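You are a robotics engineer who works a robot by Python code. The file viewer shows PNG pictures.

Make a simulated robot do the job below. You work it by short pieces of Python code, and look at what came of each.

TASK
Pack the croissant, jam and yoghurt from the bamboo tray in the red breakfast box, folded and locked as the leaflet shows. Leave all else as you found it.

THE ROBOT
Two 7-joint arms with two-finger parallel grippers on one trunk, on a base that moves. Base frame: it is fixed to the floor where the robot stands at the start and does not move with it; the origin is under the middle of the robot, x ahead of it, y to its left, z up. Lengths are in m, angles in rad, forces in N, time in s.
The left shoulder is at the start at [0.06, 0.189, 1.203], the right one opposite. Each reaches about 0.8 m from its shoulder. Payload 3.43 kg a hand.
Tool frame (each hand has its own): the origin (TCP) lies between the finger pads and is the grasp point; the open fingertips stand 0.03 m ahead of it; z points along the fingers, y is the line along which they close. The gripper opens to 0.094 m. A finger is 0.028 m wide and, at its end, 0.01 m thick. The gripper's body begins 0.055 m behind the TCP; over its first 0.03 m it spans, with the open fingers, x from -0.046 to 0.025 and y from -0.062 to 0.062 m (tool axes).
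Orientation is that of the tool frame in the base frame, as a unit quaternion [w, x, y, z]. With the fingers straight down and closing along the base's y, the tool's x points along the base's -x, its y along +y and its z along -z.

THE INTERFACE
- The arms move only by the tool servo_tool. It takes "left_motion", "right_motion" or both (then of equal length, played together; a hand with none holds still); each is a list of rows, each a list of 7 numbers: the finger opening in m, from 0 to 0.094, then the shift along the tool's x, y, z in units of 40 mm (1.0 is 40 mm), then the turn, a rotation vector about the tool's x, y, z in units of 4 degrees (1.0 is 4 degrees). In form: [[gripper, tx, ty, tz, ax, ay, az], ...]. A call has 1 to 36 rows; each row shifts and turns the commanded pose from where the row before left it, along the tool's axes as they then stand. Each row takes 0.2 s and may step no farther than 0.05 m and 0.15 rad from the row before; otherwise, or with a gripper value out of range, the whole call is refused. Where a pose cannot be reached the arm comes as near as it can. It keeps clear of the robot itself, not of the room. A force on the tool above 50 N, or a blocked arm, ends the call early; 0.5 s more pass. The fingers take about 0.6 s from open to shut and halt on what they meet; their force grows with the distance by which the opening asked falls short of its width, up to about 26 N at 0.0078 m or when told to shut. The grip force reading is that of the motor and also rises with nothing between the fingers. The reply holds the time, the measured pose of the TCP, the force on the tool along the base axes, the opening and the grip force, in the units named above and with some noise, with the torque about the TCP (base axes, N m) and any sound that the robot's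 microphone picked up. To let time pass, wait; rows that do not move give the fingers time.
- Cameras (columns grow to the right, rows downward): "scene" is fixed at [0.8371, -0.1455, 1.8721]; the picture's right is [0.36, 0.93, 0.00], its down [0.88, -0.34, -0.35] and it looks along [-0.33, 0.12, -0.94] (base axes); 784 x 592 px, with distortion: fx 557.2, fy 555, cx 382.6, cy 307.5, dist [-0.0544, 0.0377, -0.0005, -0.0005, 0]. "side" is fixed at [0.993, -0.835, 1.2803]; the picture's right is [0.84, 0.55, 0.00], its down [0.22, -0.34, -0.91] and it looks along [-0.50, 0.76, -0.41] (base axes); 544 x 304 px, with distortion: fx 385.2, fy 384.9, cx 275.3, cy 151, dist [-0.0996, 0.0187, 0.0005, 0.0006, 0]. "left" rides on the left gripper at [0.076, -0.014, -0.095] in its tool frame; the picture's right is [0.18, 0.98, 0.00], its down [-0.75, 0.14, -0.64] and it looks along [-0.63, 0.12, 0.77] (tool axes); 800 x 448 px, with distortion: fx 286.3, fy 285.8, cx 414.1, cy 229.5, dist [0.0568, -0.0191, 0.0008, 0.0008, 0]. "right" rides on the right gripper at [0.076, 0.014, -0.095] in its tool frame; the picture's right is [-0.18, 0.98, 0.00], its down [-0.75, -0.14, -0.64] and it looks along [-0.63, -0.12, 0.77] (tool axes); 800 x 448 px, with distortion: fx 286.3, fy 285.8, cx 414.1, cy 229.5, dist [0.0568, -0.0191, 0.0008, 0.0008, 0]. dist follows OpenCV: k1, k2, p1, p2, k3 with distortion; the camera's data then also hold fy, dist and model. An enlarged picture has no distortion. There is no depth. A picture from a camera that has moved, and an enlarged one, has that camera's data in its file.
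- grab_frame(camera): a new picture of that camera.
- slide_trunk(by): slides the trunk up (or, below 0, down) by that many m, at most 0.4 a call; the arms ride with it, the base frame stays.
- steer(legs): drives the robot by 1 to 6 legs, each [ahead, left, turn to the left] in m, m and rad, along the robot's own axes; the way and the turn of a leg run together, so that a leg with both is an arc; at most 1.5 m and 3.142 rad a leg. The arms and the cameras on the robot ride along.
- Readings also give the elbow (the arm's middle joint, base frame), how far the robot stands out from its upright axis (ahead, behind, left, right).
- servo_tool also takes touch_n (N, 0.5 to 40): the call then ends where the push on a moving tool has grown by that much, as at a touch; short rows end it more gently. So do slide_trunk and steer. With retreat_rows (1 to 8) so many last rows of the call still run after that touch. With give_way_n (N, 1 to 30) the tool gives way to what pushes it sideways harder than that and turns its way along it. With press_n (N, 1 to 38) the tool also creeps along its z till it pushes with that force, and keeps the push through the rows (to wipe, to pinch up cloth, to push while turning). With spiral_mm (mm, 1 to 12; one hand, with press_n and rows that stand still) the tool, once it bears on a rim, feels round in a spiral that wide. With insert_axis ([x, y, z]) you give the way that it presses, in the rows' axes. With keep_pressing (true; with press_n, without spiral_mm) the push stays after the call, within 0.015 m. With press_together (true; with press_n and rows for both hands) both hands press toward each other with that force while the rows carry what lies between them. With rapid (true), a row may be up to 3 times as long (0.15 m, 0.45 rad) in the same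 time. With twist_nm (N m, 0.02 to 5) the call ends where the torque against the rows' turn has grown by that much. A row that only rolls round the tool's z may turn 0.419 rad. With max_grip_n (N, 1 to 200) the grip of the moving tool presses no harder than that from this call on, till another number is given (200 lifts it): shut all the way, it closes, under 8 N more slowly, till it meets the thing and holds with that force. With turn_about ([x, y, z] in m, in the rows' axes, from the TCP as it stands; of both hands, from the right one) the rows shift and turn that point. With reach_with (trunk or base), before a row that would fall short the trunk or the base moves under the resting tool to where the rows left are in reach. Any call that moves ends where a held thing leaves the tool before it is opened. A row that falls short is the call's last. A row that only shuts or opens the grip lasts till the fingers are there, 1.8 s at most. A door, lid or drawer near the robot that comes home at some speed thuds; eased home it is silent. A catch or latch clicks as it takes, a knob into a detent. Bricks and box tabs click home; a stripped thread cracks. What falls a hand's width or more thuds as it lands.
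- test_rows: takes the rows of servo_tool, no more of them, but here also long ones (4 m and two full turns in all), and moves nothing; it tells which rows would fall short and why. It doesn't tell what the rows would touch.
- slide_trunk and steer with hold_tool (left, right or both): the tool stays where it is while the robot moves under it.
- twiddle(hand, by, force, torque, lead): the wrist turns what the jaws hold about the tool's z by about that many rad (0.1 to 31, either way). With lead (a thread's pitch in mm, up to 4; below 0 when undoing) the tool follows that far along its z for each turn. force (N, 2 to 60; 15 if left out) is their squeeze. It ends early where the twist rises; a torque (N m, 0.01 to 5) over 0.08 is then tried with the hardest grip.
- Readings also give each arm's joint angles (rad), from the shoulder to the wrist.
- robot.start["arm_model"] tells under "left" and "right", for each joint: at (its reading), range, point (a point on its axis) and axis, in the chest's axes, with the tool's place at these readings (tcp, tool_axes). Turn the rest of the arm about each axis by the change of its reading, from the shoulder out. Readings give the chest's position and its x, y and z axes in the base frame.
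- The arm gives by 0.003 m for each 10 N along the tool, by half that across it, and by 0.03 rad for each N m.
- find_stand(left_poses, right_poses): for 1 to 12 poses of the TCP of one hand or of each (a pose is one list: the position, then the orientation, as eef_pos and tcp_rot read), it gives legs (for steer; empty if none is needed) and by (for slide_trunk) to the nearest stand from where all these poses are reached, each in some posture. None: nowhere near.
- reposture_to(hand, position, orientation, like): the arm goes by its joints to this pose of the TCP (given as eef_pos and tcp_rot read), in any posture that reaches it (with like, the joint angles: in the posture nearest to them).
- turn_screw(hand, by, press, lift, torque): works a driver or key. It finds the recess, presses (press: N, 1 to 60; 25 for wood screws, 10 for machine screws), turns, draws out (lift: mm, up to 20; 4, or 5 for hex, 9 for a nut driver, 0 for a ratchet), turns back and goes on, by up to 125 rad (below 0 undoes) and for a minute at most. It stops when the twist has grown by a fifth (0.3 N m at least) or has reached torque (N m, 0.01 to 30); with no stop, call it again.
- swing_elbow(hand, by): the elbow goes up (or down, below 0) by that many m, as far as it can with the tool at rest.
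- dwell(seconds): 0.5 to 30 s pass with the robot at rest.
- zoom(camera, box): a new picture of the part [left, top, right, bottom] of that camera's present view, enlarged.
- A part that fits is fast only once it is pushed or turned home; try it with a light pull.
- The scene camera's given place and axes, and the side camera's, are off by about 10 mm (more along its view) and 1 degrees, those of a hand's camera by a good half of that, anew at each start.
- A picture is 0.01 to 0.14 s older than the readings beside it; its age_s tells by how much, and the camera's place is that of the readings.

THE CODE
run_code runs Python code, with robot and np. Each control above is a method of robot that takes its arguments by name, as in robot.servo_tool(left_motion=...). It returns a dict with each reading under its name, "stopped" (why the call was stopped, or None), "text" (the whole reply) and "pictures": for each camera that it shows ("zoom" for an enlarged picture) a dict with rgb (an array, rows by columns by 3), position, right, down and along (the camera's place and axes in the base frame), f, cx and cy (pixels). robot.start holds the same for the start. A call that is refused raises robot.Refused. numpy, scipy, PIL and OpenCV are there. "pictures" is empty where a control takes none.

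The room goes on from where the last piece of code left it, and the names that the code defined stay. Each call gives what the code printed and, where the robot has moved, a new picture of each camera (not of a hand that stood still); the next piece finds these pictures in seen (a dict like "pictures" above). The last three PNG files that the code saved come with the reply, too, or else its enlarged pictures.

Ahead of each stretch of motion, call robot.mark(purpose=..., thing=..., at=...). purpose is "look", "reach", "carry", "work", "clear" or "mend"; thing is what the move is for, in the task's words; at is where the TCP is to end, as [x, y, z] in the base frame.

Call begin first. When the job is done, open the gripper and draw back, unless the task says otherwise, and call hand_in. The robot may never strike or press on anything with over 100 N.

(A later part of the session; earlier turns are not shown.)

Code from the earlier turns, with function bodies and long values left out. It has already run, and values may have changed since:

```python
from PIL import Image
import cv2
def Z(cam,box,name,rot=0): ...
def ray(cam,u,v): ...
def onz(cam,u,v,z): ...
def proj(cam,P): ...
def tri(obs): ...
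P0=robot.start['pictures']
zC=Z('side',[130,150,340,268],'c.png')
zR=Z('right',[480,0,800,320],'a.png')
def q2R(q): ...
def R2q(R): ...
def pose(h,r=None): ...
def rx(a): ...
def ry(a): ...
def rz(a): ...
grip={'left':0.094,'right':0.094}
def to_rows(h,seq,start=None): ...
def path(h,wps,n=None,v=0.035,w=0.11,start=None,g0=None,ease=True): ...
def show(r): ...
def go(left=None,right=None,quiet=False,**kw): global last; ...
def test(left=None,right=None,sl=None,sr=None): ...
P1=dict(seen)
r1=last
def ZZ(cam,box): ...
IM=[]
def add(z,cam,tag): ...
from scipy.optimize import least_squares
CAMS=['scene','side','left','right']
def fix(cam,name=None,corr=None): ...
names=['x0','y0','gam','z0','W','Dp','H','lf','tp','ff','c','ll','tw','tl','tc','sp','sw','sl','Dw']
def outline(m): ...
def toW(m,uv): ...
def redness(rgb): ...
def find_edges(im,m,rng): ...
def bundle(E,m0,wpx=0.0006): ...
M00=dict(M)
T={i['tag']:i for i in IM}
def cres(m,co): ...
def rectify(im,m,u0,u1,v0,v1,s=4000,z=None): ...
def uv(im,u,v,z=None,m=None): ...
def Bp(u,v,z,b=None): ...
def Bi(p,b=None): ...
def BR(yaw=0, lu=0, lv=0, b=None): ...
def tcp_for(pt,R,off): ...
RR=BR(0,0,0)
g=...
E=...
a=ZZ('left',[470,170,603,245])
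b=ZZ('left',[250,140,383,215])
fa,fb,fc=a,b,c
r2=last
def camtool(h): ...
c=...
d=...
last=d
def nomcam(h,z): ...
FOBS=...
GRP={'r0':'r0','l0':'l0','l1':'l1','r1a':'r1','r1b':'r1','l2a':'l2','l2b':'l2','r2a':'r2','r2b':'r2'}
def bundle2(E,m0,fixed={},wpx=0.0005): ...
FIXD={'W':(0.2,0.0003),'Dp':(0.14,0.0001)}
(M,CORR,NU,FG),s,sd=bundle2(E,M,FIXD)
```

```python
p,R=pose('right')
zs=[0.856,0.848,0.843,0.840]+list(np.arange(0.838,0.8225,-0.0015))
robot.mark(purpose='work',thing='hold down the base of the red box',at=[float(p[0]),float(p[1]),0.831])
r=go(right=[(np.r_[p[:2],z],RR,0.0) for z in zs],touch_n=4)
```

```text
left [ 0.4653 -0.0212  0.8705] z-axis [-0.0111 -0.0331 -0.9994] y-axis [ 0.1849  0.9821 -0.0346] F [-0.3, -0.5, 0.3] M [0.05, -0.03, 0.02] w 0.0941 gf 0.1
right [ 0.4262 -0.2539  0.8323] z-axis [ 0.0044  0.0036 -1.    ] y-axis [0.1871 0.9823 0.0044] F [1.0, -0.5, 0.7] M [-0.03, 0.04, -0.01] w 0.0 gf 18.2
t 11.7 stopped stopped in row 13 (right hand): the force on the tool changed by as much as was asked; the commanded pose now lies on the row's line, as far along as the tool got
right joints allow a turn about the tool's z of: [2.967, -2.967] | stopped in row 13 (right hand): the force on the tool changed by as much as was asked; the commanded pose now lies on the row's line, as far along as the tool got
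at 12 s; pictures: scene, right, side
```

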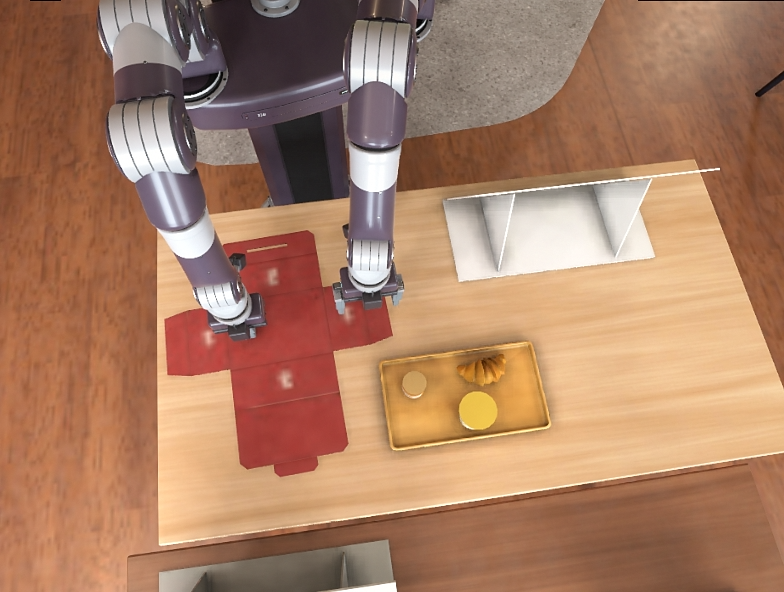

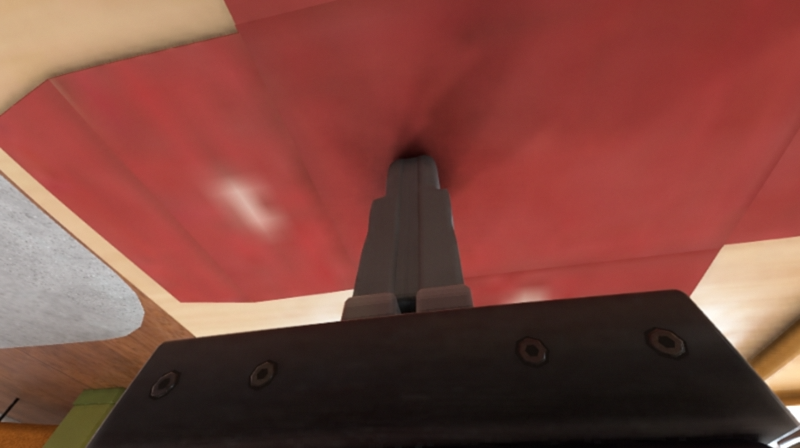

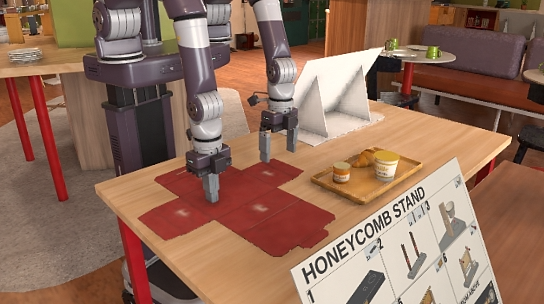

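```python
r=robot.servo_tool(right_motion=[[0,0,0,0,0,0,0]]*4,press_n=8,keep_pressing=True); last=r; show(r)
add(ZZ('right',[0,0,480,310]),'right','r3a'); GRP['r3a']='r3'
add(ZZ('right',[600,180,800,300]),'right','r3b'); GRP['r3b']='r3'
FIXD['z0']=(0.8025,0.0007)
E=[(im,find_edges(im,M,0.004)) for im in IM]
(M,CORR,NU,FG),s,sd=bundle2(E,M,FIXD)
print(s.cost,{k:(round(float(v),4),round(float(q),4)) for (k,v),q in zip(M.items(),sd)});print(CORR,NU,FG)
BX=dict(x0=M['x0'],y0=M['y0'],gam=M['gam'],zt=M['z0']-0.0015)
p,R=pose('left'); print('A tip in box frame',Bi(p+R@[0,0.047,0.03]),'B',Bi(p+R@[0,-0.047,0.03]))
def intool(h,z,u,v,zplane,r=None):
    p,R=pose(h,r); o,d=ray(fix(nomcam(h,z)),u,v); o=p+R@o; d=R@d
    return o+d*(zplane-o[2])/d[2]
lc=robot.grab_frame(camera='left')['pictures']['left']
for k in [(513,81),(454,249),(429,38)]: print(Bi(intool('left',lc,*k,M['z0'])))
```

```text
left [ 0.465  -0.0209  0.8705] z-axis [-0.0111 -0.0331 -0.9994] y-axis [ 0.1849  0.9821 -0.0346] F [-0.1, 0.5, 0.1] M [-0.04, 0.02, 0.0] w 0.0941 gf 0.0
right [ 0.4261 -0.2536  0.8322] z-axis [ 0.0024  0.0038 -1.    ] y-axis [0.1871 0.9823 0.0042] F [-0.5, 0.0, 8.4] M [0.03, 0.07, 0.01] w 0.0 gf 18.6
t 12.7 stopped None
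right joints allow a turn about the tool's z of: [2.967, -2.967]
32.755057499946304 {'x0': (0.4374, 0.0005), 'y0': (-0.2012, 0.0005), 'gam': (-0.1818, 0.0015), 'z0': (0.801, 0.0007), 'W': (0.1997, 0.0003), 'Dp': (0.14, 0.0001), 'H': (0.0743, 0.0009), 'lf': (0.0455, 0.0009), 'tp': (0.0098, 0.0002), 'ff': (0.058, 0.001), 'c': (0.0118, 0.0004), 'll': (0.1152, 0.001), 'tw': (0.0799, 0.0009), 'tl': (0.0243, 0.0003), 'tc': (0.0092, 0.0007), 'sp': (0.026, 0.02), 'sw': (0.006, 0.02), 'sl': (0.085, 0.02), 'Dw': (0.1355, 0.0003)}
{'scene': array([ 0.0032, -0.0049,  0.0312, -0.008 ,  0.0078, -0.0006]), 'side': array([-0.0033, -0.0048,  0.0039,  0.0017,  0.0005, -0.0044]), 'left': array([-0.0011, -0.0049,  0.0021,  0.0098, -0.0029,  0.0084]), 'right': array([-0.0005,  0.0004,  0.0137,  0.0011, -0.001 , -0.0041])} {'l0': array([-0.0002,  0.0004,  0.0002, -0.0016, -0.0007, -0.0003]), 'l1': array([ 0.0006, -0.0005, -0.0002,  0.0005,  0.0004,  0.0012]), 'l2': array([-0.    ,  0.0002, -0.0008,  0.0021,  0.0002,  0.0005]), 'r0': array([-0.0003,  0.0002, -0.    ,  0.0002, -0.0003,  0.0011]), 'r1': array([-0.0008, -0.    , -0.001 ,  0.0001, -0.0003, -0.0006]), 'r2': array([ 0.0005,  0.0006, -0.0006, -0.0006, -0.0003, -0.0008]), 'r3': array([ 0.0003,  0.0007,  0.0006, -0.0007,  0.0001, -0.0023])} [0.0133 0.0285]
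A tip in box frame [-0.0054  0.2282  0.0394] B [-0.0058  0.1343  0.0426]
[-0.0583  0.2195  0.0015]
[0.0574 0.2204 0.0015]
[-0.0685  0.1748  0.0015]
at 13 s; pictures: scene, side, 061_zoom.png, 062_zoom.png
```

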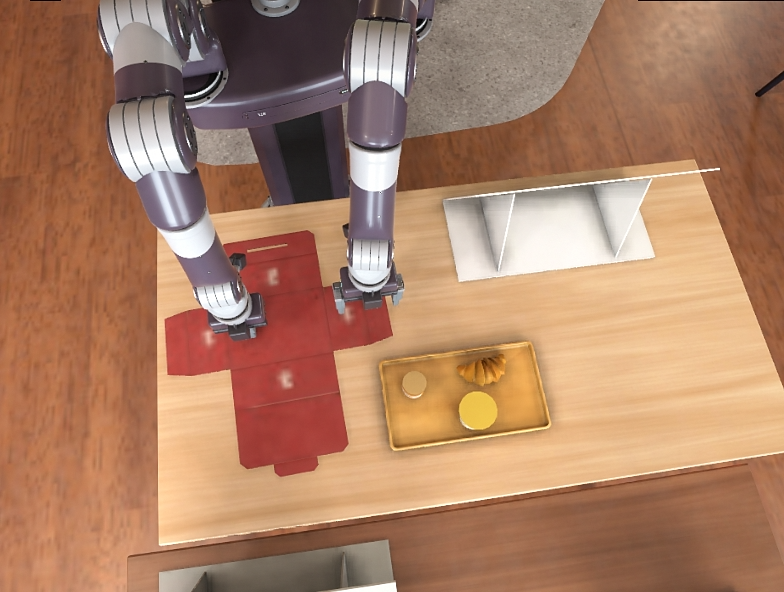

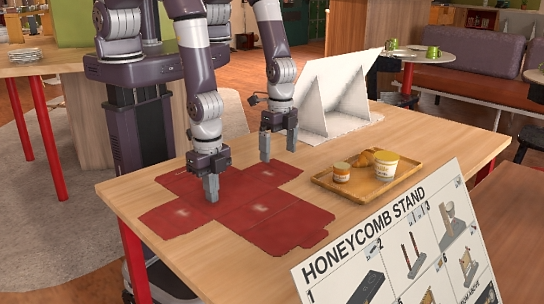

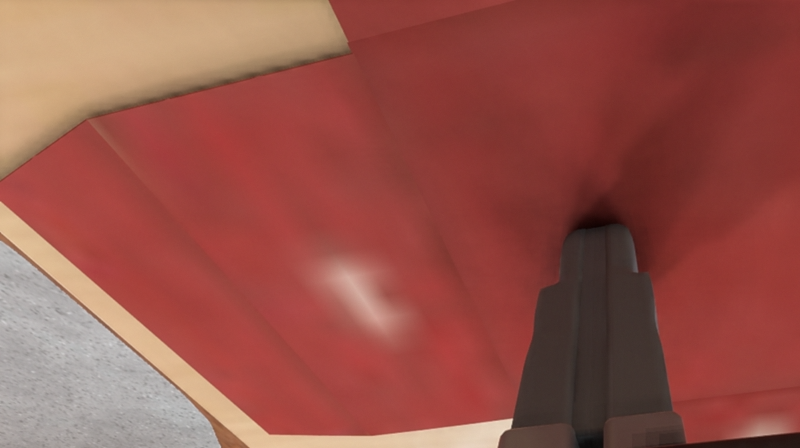

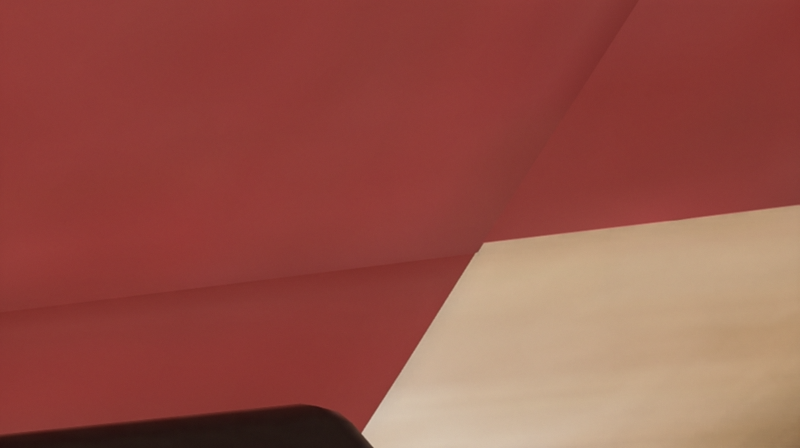

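```python
BX['zt']=0.8003
RL=BR(0,0,2.0); offA=np.array([0,0.047,0.03])
zs=[0.032,0.024,0.017,0.011,0.007]+list(np.arange(0.005,-0.005,-0.001))
sl=[(tcp_for(Bp(-0.003,0.2245+0.003*max(0,z-0.01)/0.03,z),RL,offA),RL,0.094) for z in zs]
robot.mark(purpose='reach',thing='edge of the left side flap',at=[float(x) for x in tcp_for(Bp(-0.003,0.2245,0),RL,offA)])
r=go(left=sl,touch_n=3)
p,R=pose('left'); print('A',Bi(p+R@offA),'B',Bi(p+R@[0,-0.047,0.03]))
a=Z('left',[440,150,600,270],'a.png'); b=Z('side',[245,135,335,186],'b.png')
```

```text
left [ 0.4666 -0.0256  0.8314] z-axis [-0.009  -0.0333 -0.9994] y-axis [ 0.1791  0.9832 -0.0344] F [0.2, 0.3, 0.4] M [0.0, 0.01, -0.01] w 0.0941 gf 0.1
right [ 0.4261 -0.2536  0.8322] z-axis [ 0.0024  0.0038 -1.    ] y-axis [0.1871 0.9823 0.0042] F [-1.0, -0.1, 8.1] M [0.05, 0.03, 0.0] w 0.0 gf 18.2
t 15.8 stopped stopped in row 12 (left hand): the force on the tool changed by as much as was asked; the commanded pose now lies on the row's line, as far along as the tool got
left joints allow a turn about the tool's z of: [3.142, -2.793] | stopped in row 12 (left hand): the force on the tool changed by as much as was asked; the commanded pose now lies on the row's line, as far along as the tool got
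A [-0.0032  0.2239 -0.0005] B [-0.003   0.1299  0.0027]
at 16 s; pictures: scene, left, side, a.png, b.png
```

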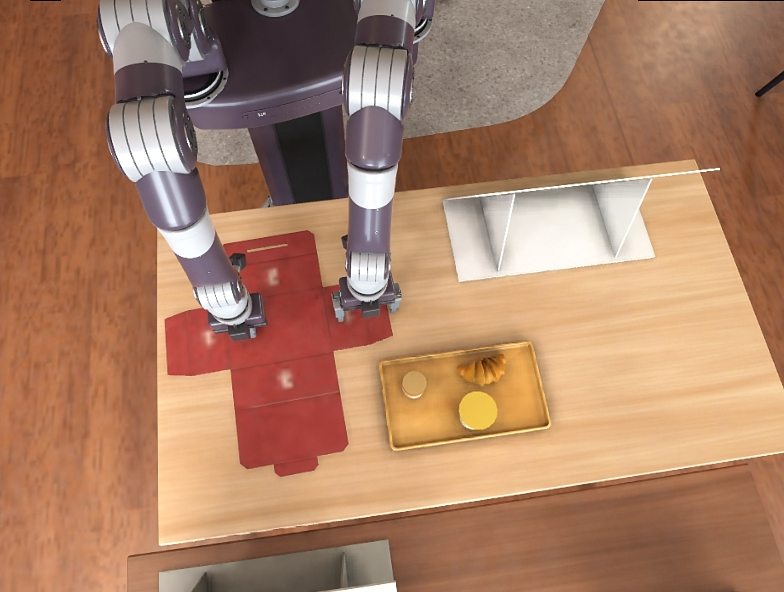

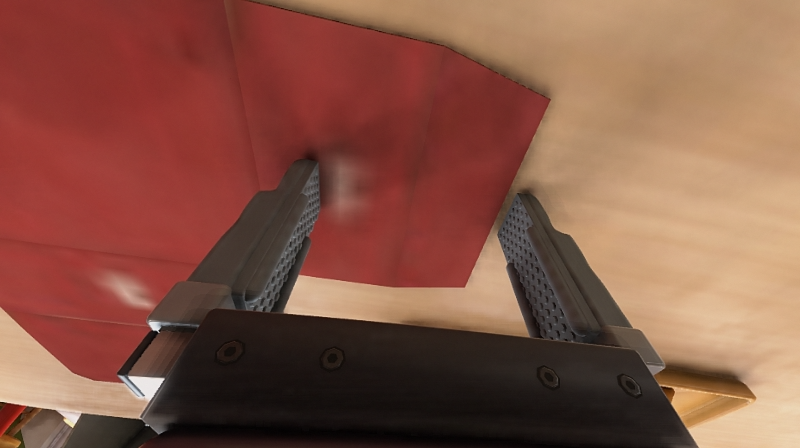

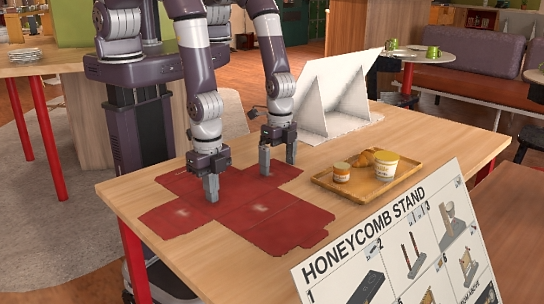

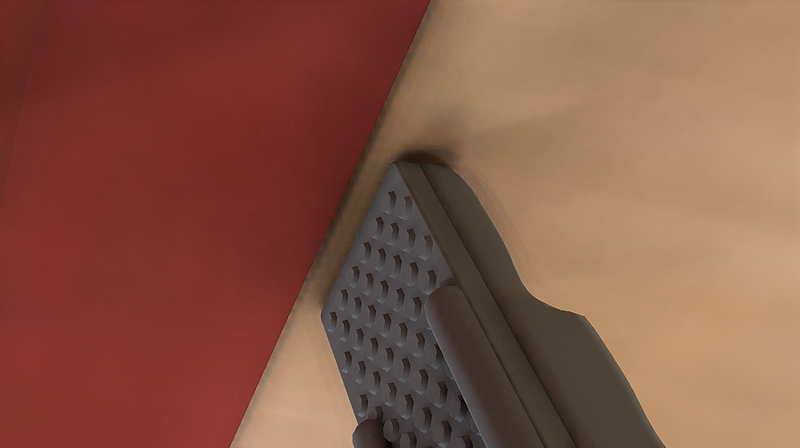

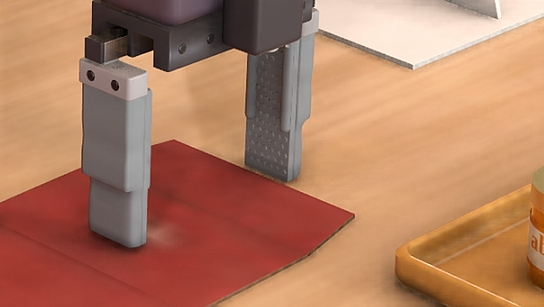

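```python
def rel(h,ds,g=None,R=None):
    p,R0=pose(h); g=grip[h] if g is None else g
    return [(p+rz(BX['gam'])@np.array(d,float),R0 if R is None else R,g) for d in ds]
robot.mark(purpose='work',thing='fold up the left side wall',at=[float(x) for x in pose('left')[0]+rz(BX['gam'])@[0,-0.004,0]])
ds=[(0,-v,-0.0001) for v in [0.001,0.002,0.0028,0.0034,0.0039,0.0044,0.0049,0.0054,0.0059,0.0064]]
r=go(left=rel('left',ds),touch_n=3)
p,R=pose('left'); print('A',Bi(p+R@offA))
a=Z('left',[440,150,600,270],'a.png'); b=Z('side',[245,135,335,186],'b.png')
```

```text
left [ 0.4676 -0.026   0.8317] z-axis [-0.009  -0.0333 -0.9994] y-axis [ 0.1791  0.9832 -0.0344] F [-0.3, 0.5, -0.1] M [0.03, -0.03, 0.01] w 0.0941 gf 0.1
right [ 0.4261 -0.2536  0.8322] z-axis [ 0.0024  0.0038 -1.    ] y-axis [0.1871 0.9823 0.0042] F [-0.8, 0.5, 9.0] M [0.01, 0.02, 0.04] w 0.0 gf 18.3
t 16.9 stopped stopped in row 3 (left hand): the force on the tool changed by as much as was asked; the commanded pose now lies on the row's line, as far along as the tool got
left joints allow a turn about the tool's z of: [3.142, -2.793] | stopped in row 3 (left hand): the force on the tool changed by as much as was asked; the commanded pose now lies on the row's line, as far along as the tool got
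A [-0.0021  0.2237 -0.0002]
at 17 s; pictures: scene, side, a.png, b.png
```

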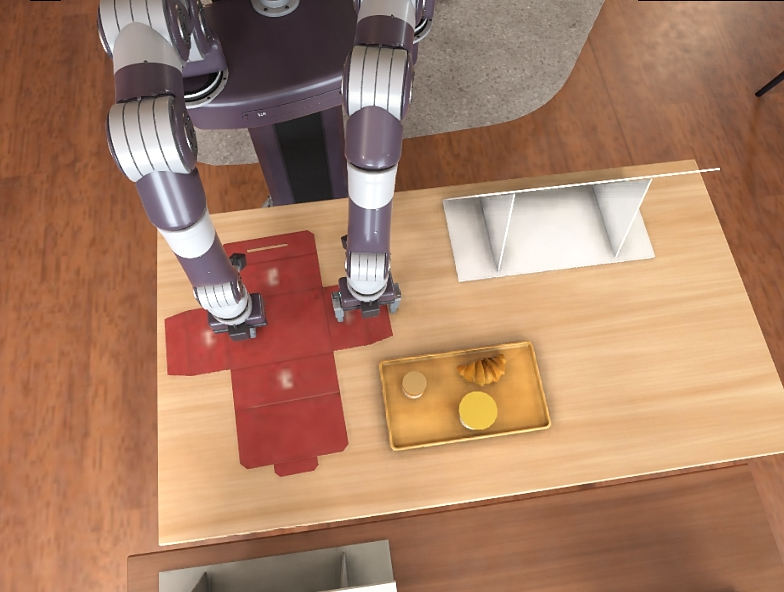

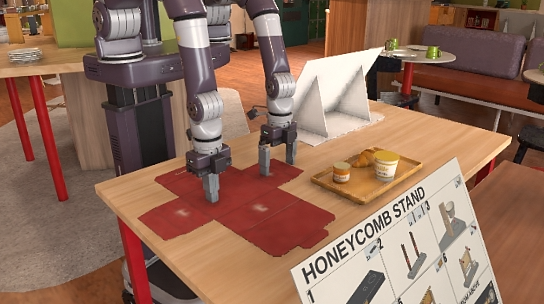

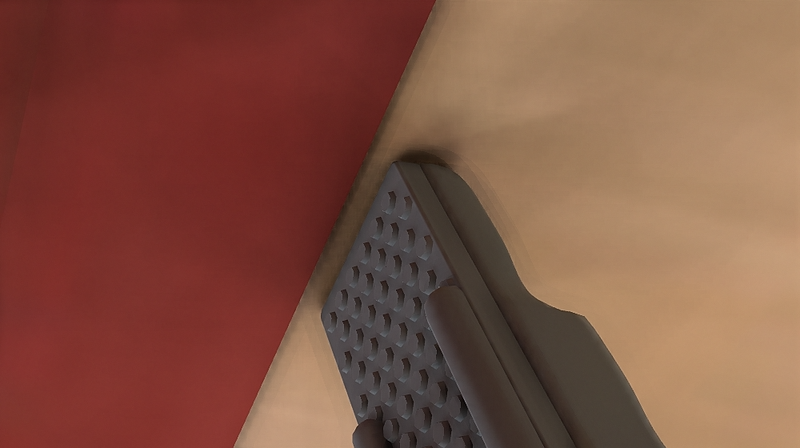

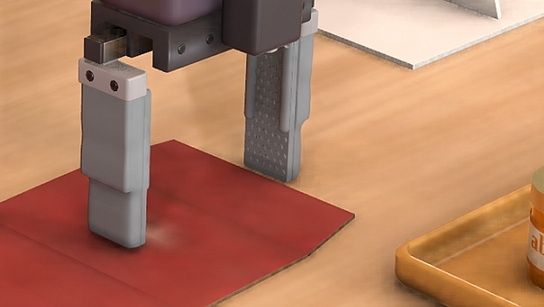

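```python
ds=[(0,-v,0.00025) for v in [0.0005,0.0015,0.0025,0.0033,0.0038,0.0042,0.0042,0.0042]]
r=go(left=rel('left',ds))
p,R=pose('left'); print('A',Bi(p+R@offA))
a=Z('left',[440,150,600,270],'a.png'); b=Z('side',[245,135,335,186],'b.png')
```

```text
left [ 0.4667 -0.0299  0.8332] z-axis [-0.0089 -0.0313 -0.9995] y-axis [ 0.1791  0.9833 -0.0324] F [-0.8, 0.7, 0.6] M [0.04, -0.01, -0.01] w 0.0941 gf 0.0
right [ 0.4261 -0.2536  0.8322] z-axis [ 0.0022  0.0018 -1.    ] y-axis [0.1871 0.9823 0.0022] F [-0.4, 0.5, 8.3] M [-0.01, 0.05, -0.01] w 0.0 gf 18.5
t 18.5 stopped None
left joints allow a turn about the tool's z of: [3.142, -2.793]
A [-0.0023  0.2197  0.0014]
at 19 s; pictures: scene, left, side, a.png, b.png
```

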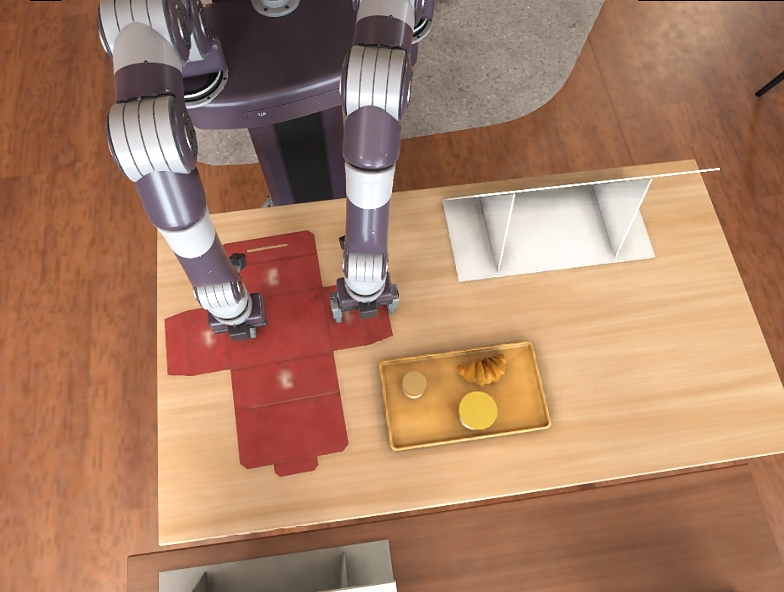

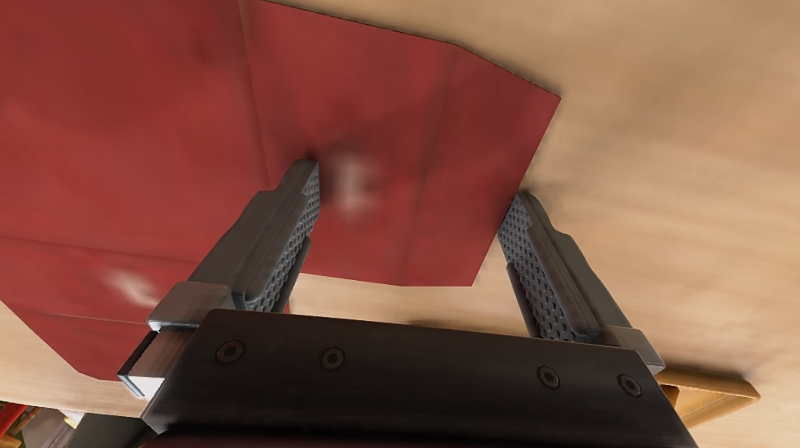

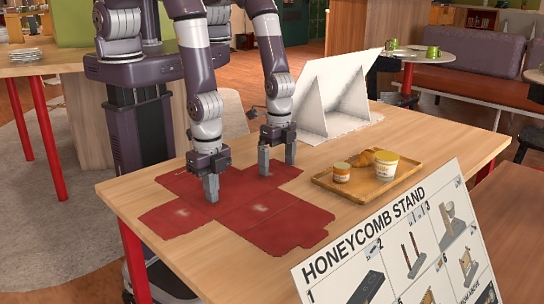

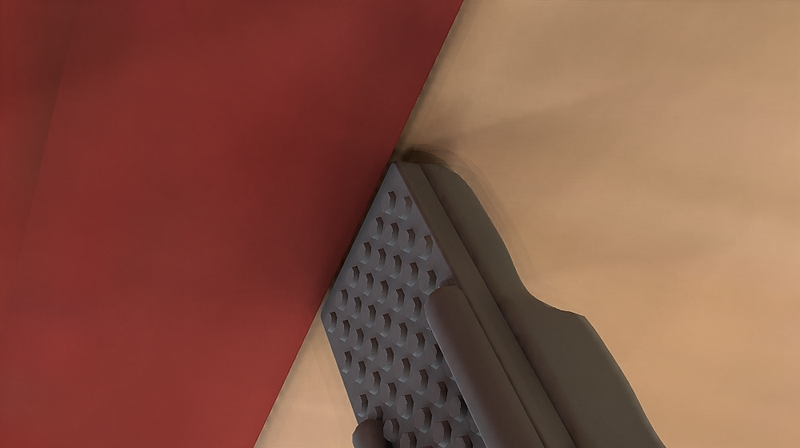

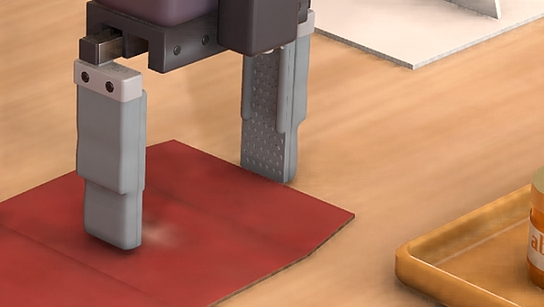

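```python
robot.mark(purpose='mend',thing='edge of the left side flap',at=[float(x) for x in pose('left')[0]+[0,0.001,-0.0015]])
ds=[(0,0.001,0),(0,0.0015,-0.0005)]+[(0,0.0015,-z) for z in (0.001,0.0015,0.002,0.0025,0.003,0.0035)]
r=go(left=rel('left',ds),touch_n=2.5)
p,R=pose('left'); print('A',Bi(p+R@offA))
a=Z('left',[440,150,600,270],'a.png'); b=Z('side',[245,135,335,186],'b.png')
```

```text
left [ 0.467  -0.0299  0.8321] z-axis [-0.0071 -0.0335 -0.9994] y-axis [ 0.1811  0.9829 -0.0342] F [-0.1, -0.3, 0.3] M [0.03, 0.01, -0.01] w 0.0941 gf 0.2
right [ 0.4261 -0.2536  0.8322] z-axis [ 0.0024  0.0038 -1.    ] y-axis [0.1871 0.9823 0.0042] F [-1.3, -0.4, 8.2] M [0.0, 0.06, 0.02] w 0.0 gf 18.2
t 19.8 stopped stopped in row 4 (left hand): the force on the tool changed by as much as was asked; the commanded pose now lies on the row's line, as far along as the tool got
left joints allow a turn about the tool's z of: [3.142, -2.793] | stopped in row 4 (left hand): the force on the tool changed by as much as was asked; the commanded pose now lies on the row's line, as far along as the tool got
A [-0.0019  0.2197  0.0002]
at 20 s; pictures: scene, side, a.png, b.png
```

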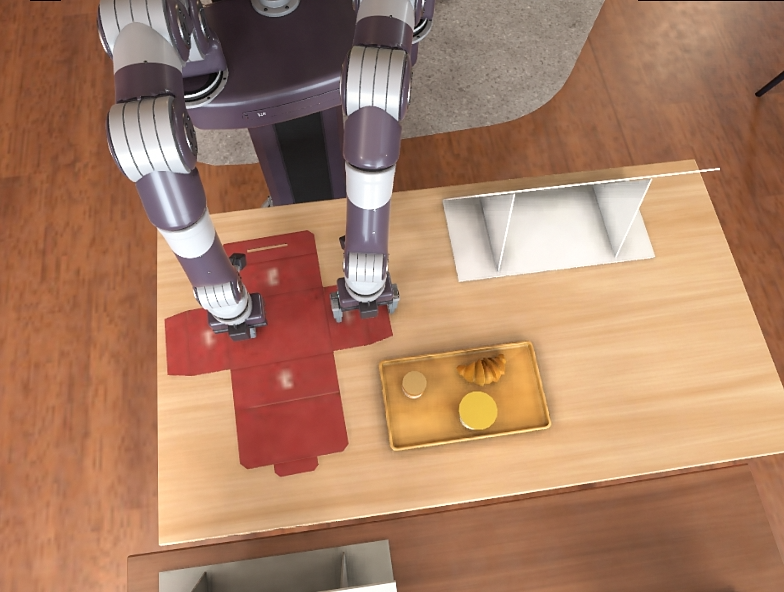

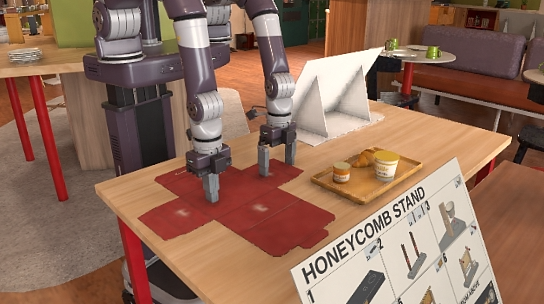

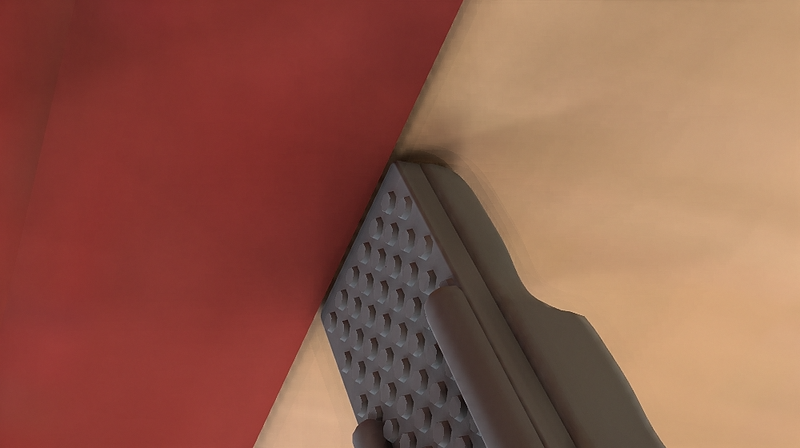

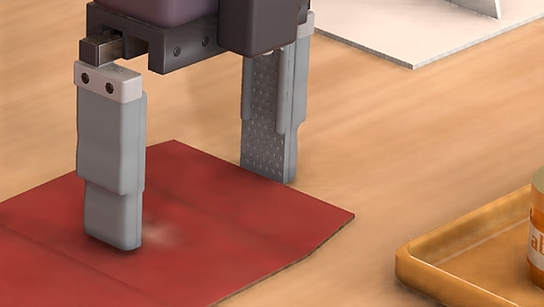

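```python
robot.mark(purpose='work',thing='fold up the left side wall',at=[float(x) for x in pose('left')[0]])
r=go(left=rel('left',[(0,0,0)]*4,g=0.0905))
p,R=pose('left'); print('A',Bi(p+R@[0,r['left_width']/2,0.03]))
a=Z('left',[440,150,600,270],'a.png'); b=Z('side',[245,135,335,186],'b.png')
```

```text
left [ 0.4668 -0.0294  0.8323] z-axis [-0.011  -0.0331 -0.9994] y-axis [ 0.1791  0.9832 -0.0346] F [0.8, 3.0, 0.3] M [0.08, -0.04, -0.03] w 0.0917 gf 1.5
right [ 0.4261 -0.2536  0.8322] z-axis [ 0.0022  0.0018 -1.    ] y-axis [0.1871 0.9823 0.0022] F [-1.6, -0.7, 8.3] M [-0.05, 0.05, 0.01] w 0.0 gf 18.4
t 20.8 stopped None
left joints allow a turn about the tool's z of: [3.142, -2.793]
A [-0.0024  0.219   0.0004]
at 21 s; pictures: scene, side, a.png, b.png
```

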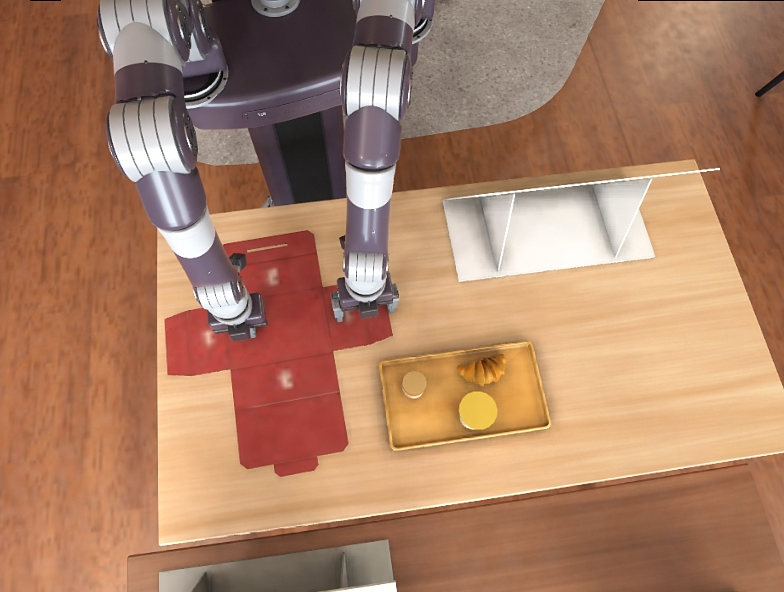

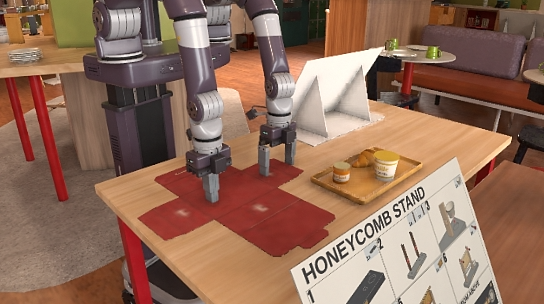

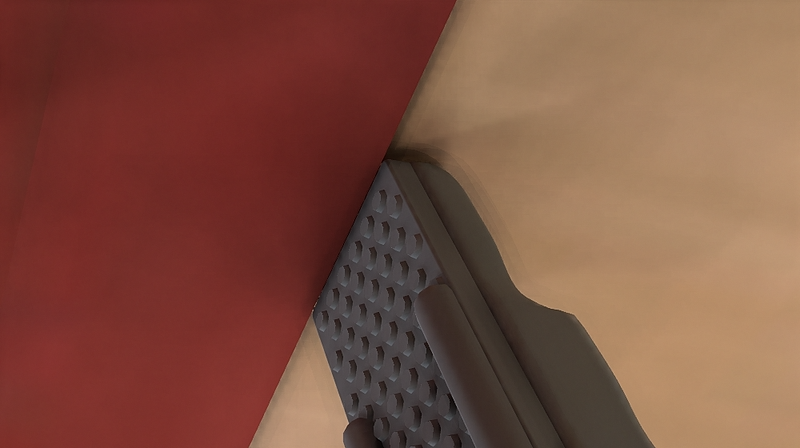

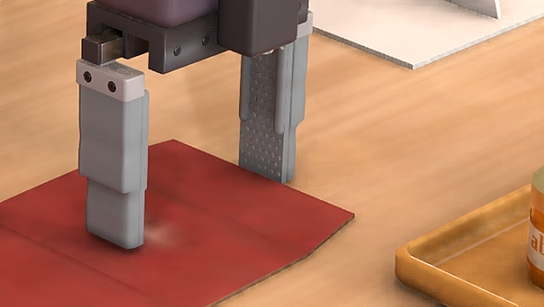

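```python
es=[0.001,0.0025,0.0045,0.007,0.010,0.014,0.018,0.022,0.026,0.030,0.030,0.030]
ds=[(0,-(0.07*e+e*e/0.23),e) for e in es]
robot.mark(purpose='work',thing='fold up the left side wall',at=[float(x) for x in pose('left')[0]+rz(BX['gam'])@ds[-1]])
r=go(left=rel('left',ds))
p,R=pose('left'); print('A',Bi(p+R@[0,r['left_width']/2,0.03]))
a=Z('left',[440,150,600,270],'a.png'); b=Z('side',[215,120,335,188],'b.png')
```

```text
left [ 0.4651 -0.0358  0.8624] z-axis [-0.009  -0.0333 -0.9994] y-axis [ 0.1771  0.9836 -0.0344] F [0.1, 0.3, 0.1] M [0.0, -0.01, 0.04] w 0.0911 gf 0.1
right [ 0.4261 -0.2537  0.8322] z-axis [ 0.0022  0.0018 -1.    ] y-axis [0.1871 0.9823 0.0022] F [-0.9, 0.3, 8.8] M [0.03, 0.03, 0.0] w 0.0 gf 18.5
t 23.3 stopped None
left joints allow a turn about the tool's z of: [3.142, -2.618]
A [-0.0029  0.2121  0.0306]
at 23 s; pictures: scene, left, side, a.png, b.png
```

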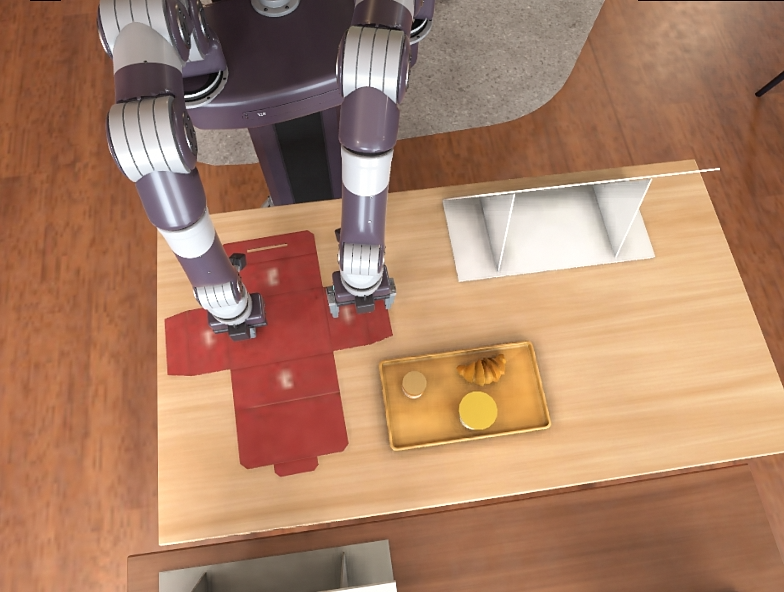

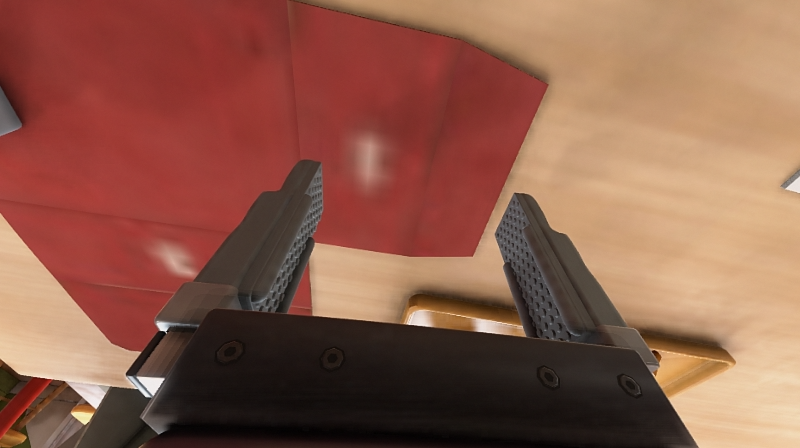

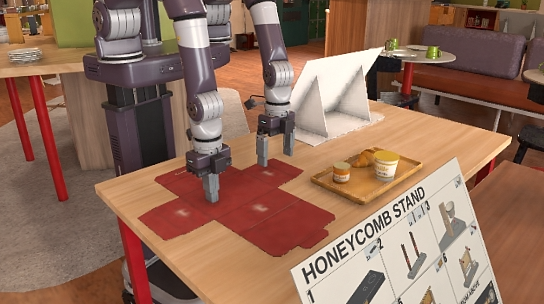

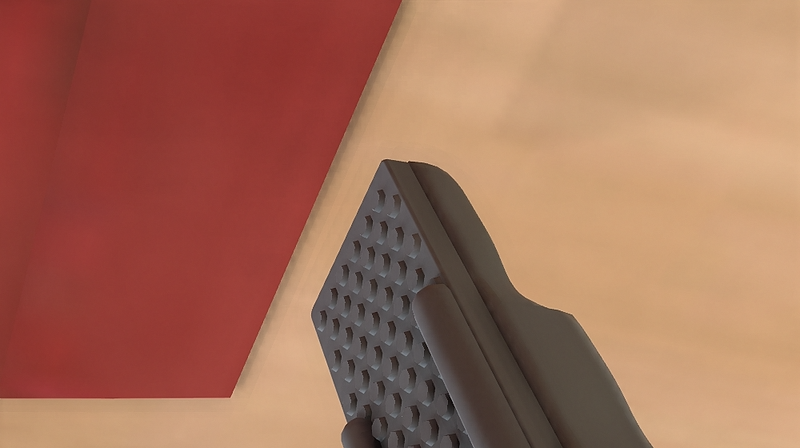

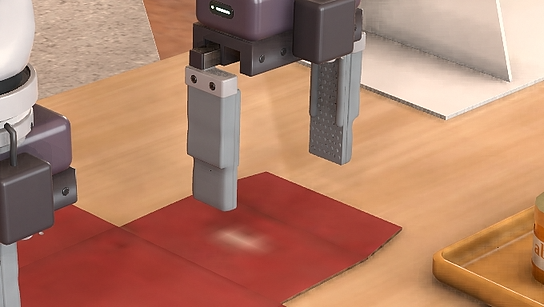

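```python
a=ZZ('side',[255,152,315,186]); Image.fromarray(a['rgb']).save('a.png')
b=ZZ('left',[440,20,573,95]); Image.fromarray(b['rgb']).save('b.png')
z=ZZ('side',[130,150,340,268])
Image.fromarray(np.vstack([cv2.resize(q['rgb'][20:130,300:480],None,fx=4,fy=4,interpolation=cv2.INTER_CUBIC) for q in (zC,z)])).save('c.png')
```

```text
at 23 s; pictures: a.png, b.png, c.png
```

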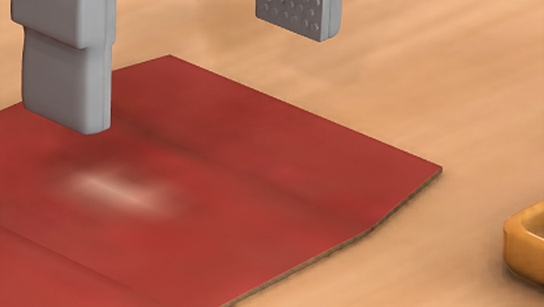

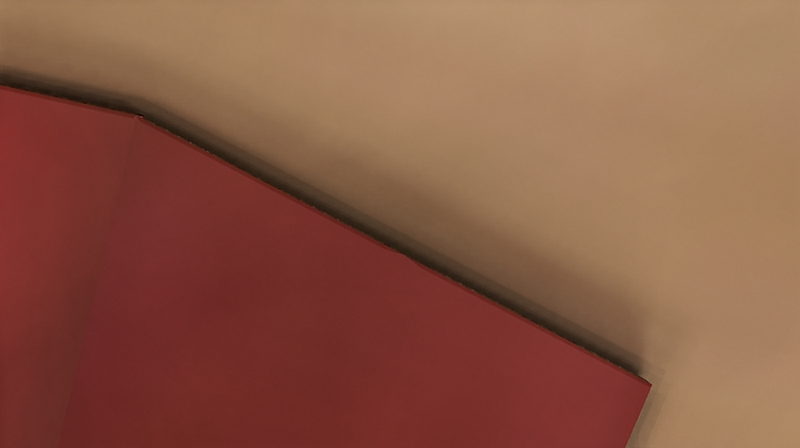

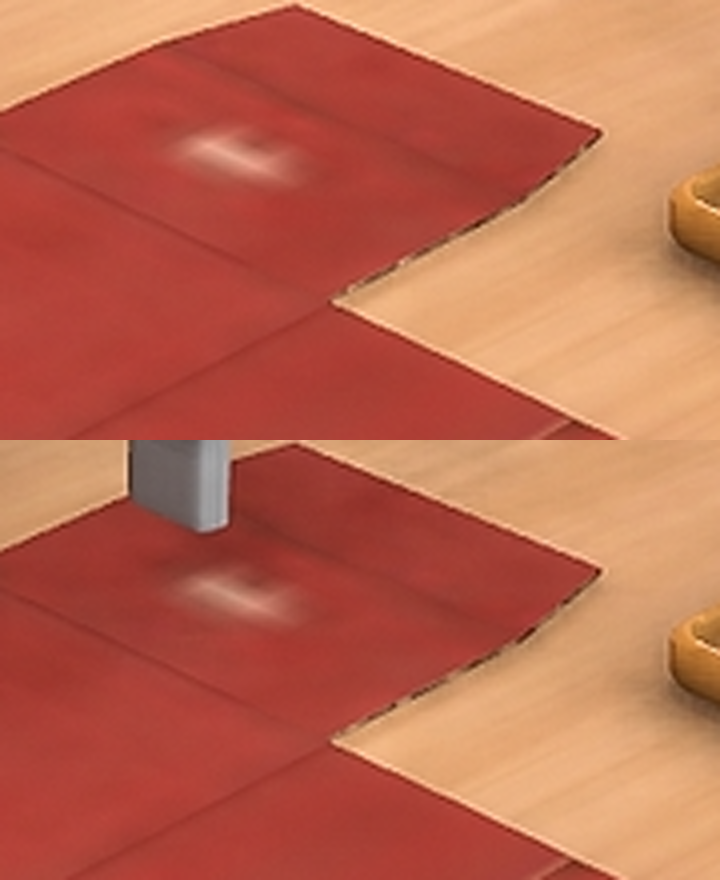

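```python
r=robot.servo_tool(right_motion=[[0,0,0,0,0,0,0]]*3,press_n=16,keep_pressing=True); last=r
RL=BR(0,0,2.0)
zs=[(0.219,0.027),(0.2245,0.020),(0.2245,0.012),(0.2235,0.007),(0.2225,0.004)]+[(0.222,z) for z in np.arange(0.0025,-0.005,-0.0008)]
sl=[(tcp_for(Bp(-0.002,v,z),RL,offA),RL,0.094) for v,z in zs]
robot.mark(purpose='mend',thing='edge of the left side flap',at=[float(x) for x in tcp_for(Bp(-0.002,0.222,0),RL,offA)])
r=go(left=sl,touch_n=3)
p,R=pose('left'); print('A',Bi(p+R@offA),'B',Bi(p+R@[0,-0.047,0.03]))
a=Z('left',[440,150,600,270],'a.png'); b=Z('side',[255,145,315,186],'b.png')
```

```text
left [ 0.4677 -0.0259  0.8323] z-axis [-0.011  -0.0332 -0.9994] y-axis [ 0.1751  0.9839 -0.0346] F [-0.7, -0.5, 1.4] M [0.05, 0.01, 0.03] w 0.094 gf 0.1
right [ 0.4261 -0.2537  0.8321] z-axis [ 0.0042  0.0016 -1.    ] y-axis [0.1871 0.9823 0.0024] F [-1.9, 1.1, 16.1] M [0.05, 0.06, -0.02] w 0.0 gf 18.0
t 27.0 stopped stopped in row 10 (left hand): the force on the tool changed by as much as was asked; the commanded pose now lies on the row's line, as far along as the tool got
left joints allow a turn about the tool's z of: [3.142, -2.793] | stopped in row 10 (left hand): the force on the tool changed by as much as was asked; the commanded pose now lies on the row's line, as far along as the tool got
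A [-0.0023  0.2238  0.0004] B [-0.0018  0.1298  0.0036]
at 27 s; pictures: scene, left, side, a.png, b.png
```

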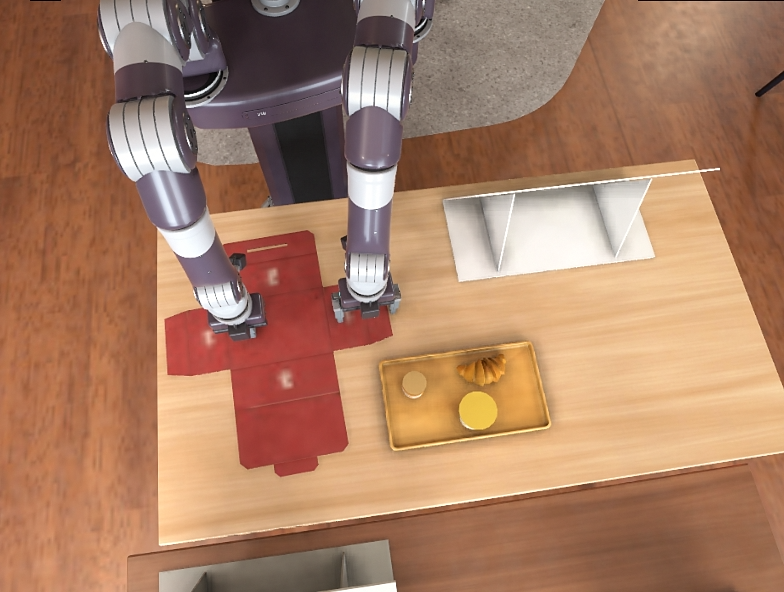

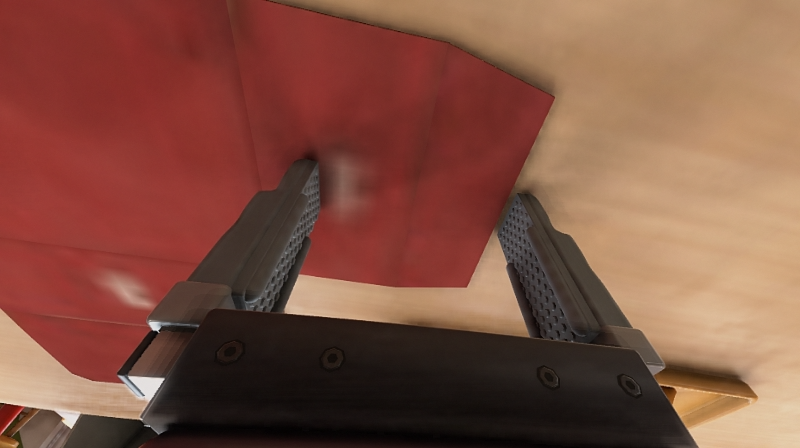

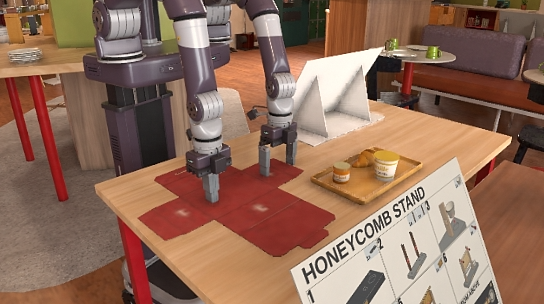

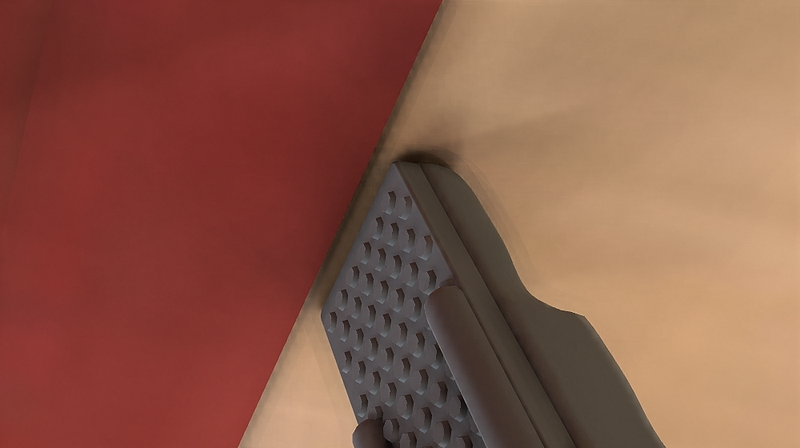

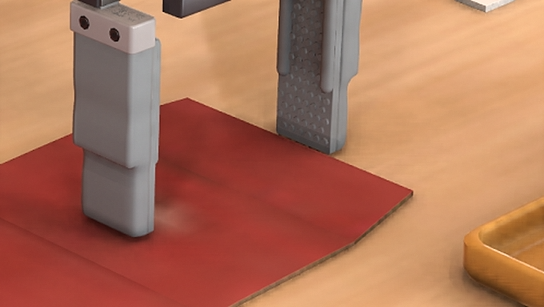

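```python
robot.mark(purpose='work',thing='fold up the left side wall',at=[float(x) for x in pose('left')[0]])
p,R=pose('left')
r=go(left=[(p,R,g) for g in (0.0895,0.085,0.085,0.085,0.085)])
p,R=pose('left'); print('A',Bi(p+R@[0,r['left_width']/2,0.03]))
a=Z('left',[440,150,600,270],'a.png'); b=Z('side',[255,145,315,186],'b.png')
```

```text
left [ 0.4684 -0.026   0.8327] z-axis [-0.001  -0.032  -0.9995] y-axis [ 0.1851  0.9822 -0.0317] F [1.1, 2.7, 0.3] M [0.1, 0.01, 0.04] w 0.0853 gf 1.7
right [ 0.4262 -0.2537  0.8321] z-axis [ 0.0022  0.0018 -1.    ] y-axis [0.1871 0.9823 0.0022] F [-1.3, -0.4, 16.0] M [-0.07, 0.1, 0.01] w 0.0 gf 18.3
t 28.4 stopped None
left joints allow a turn about the tool's z of: [3.142, -2.793]
A [-0.0008  0.2196  0.0011]
at 28 s; pictures: scene, left, side, a.png, b.png
```

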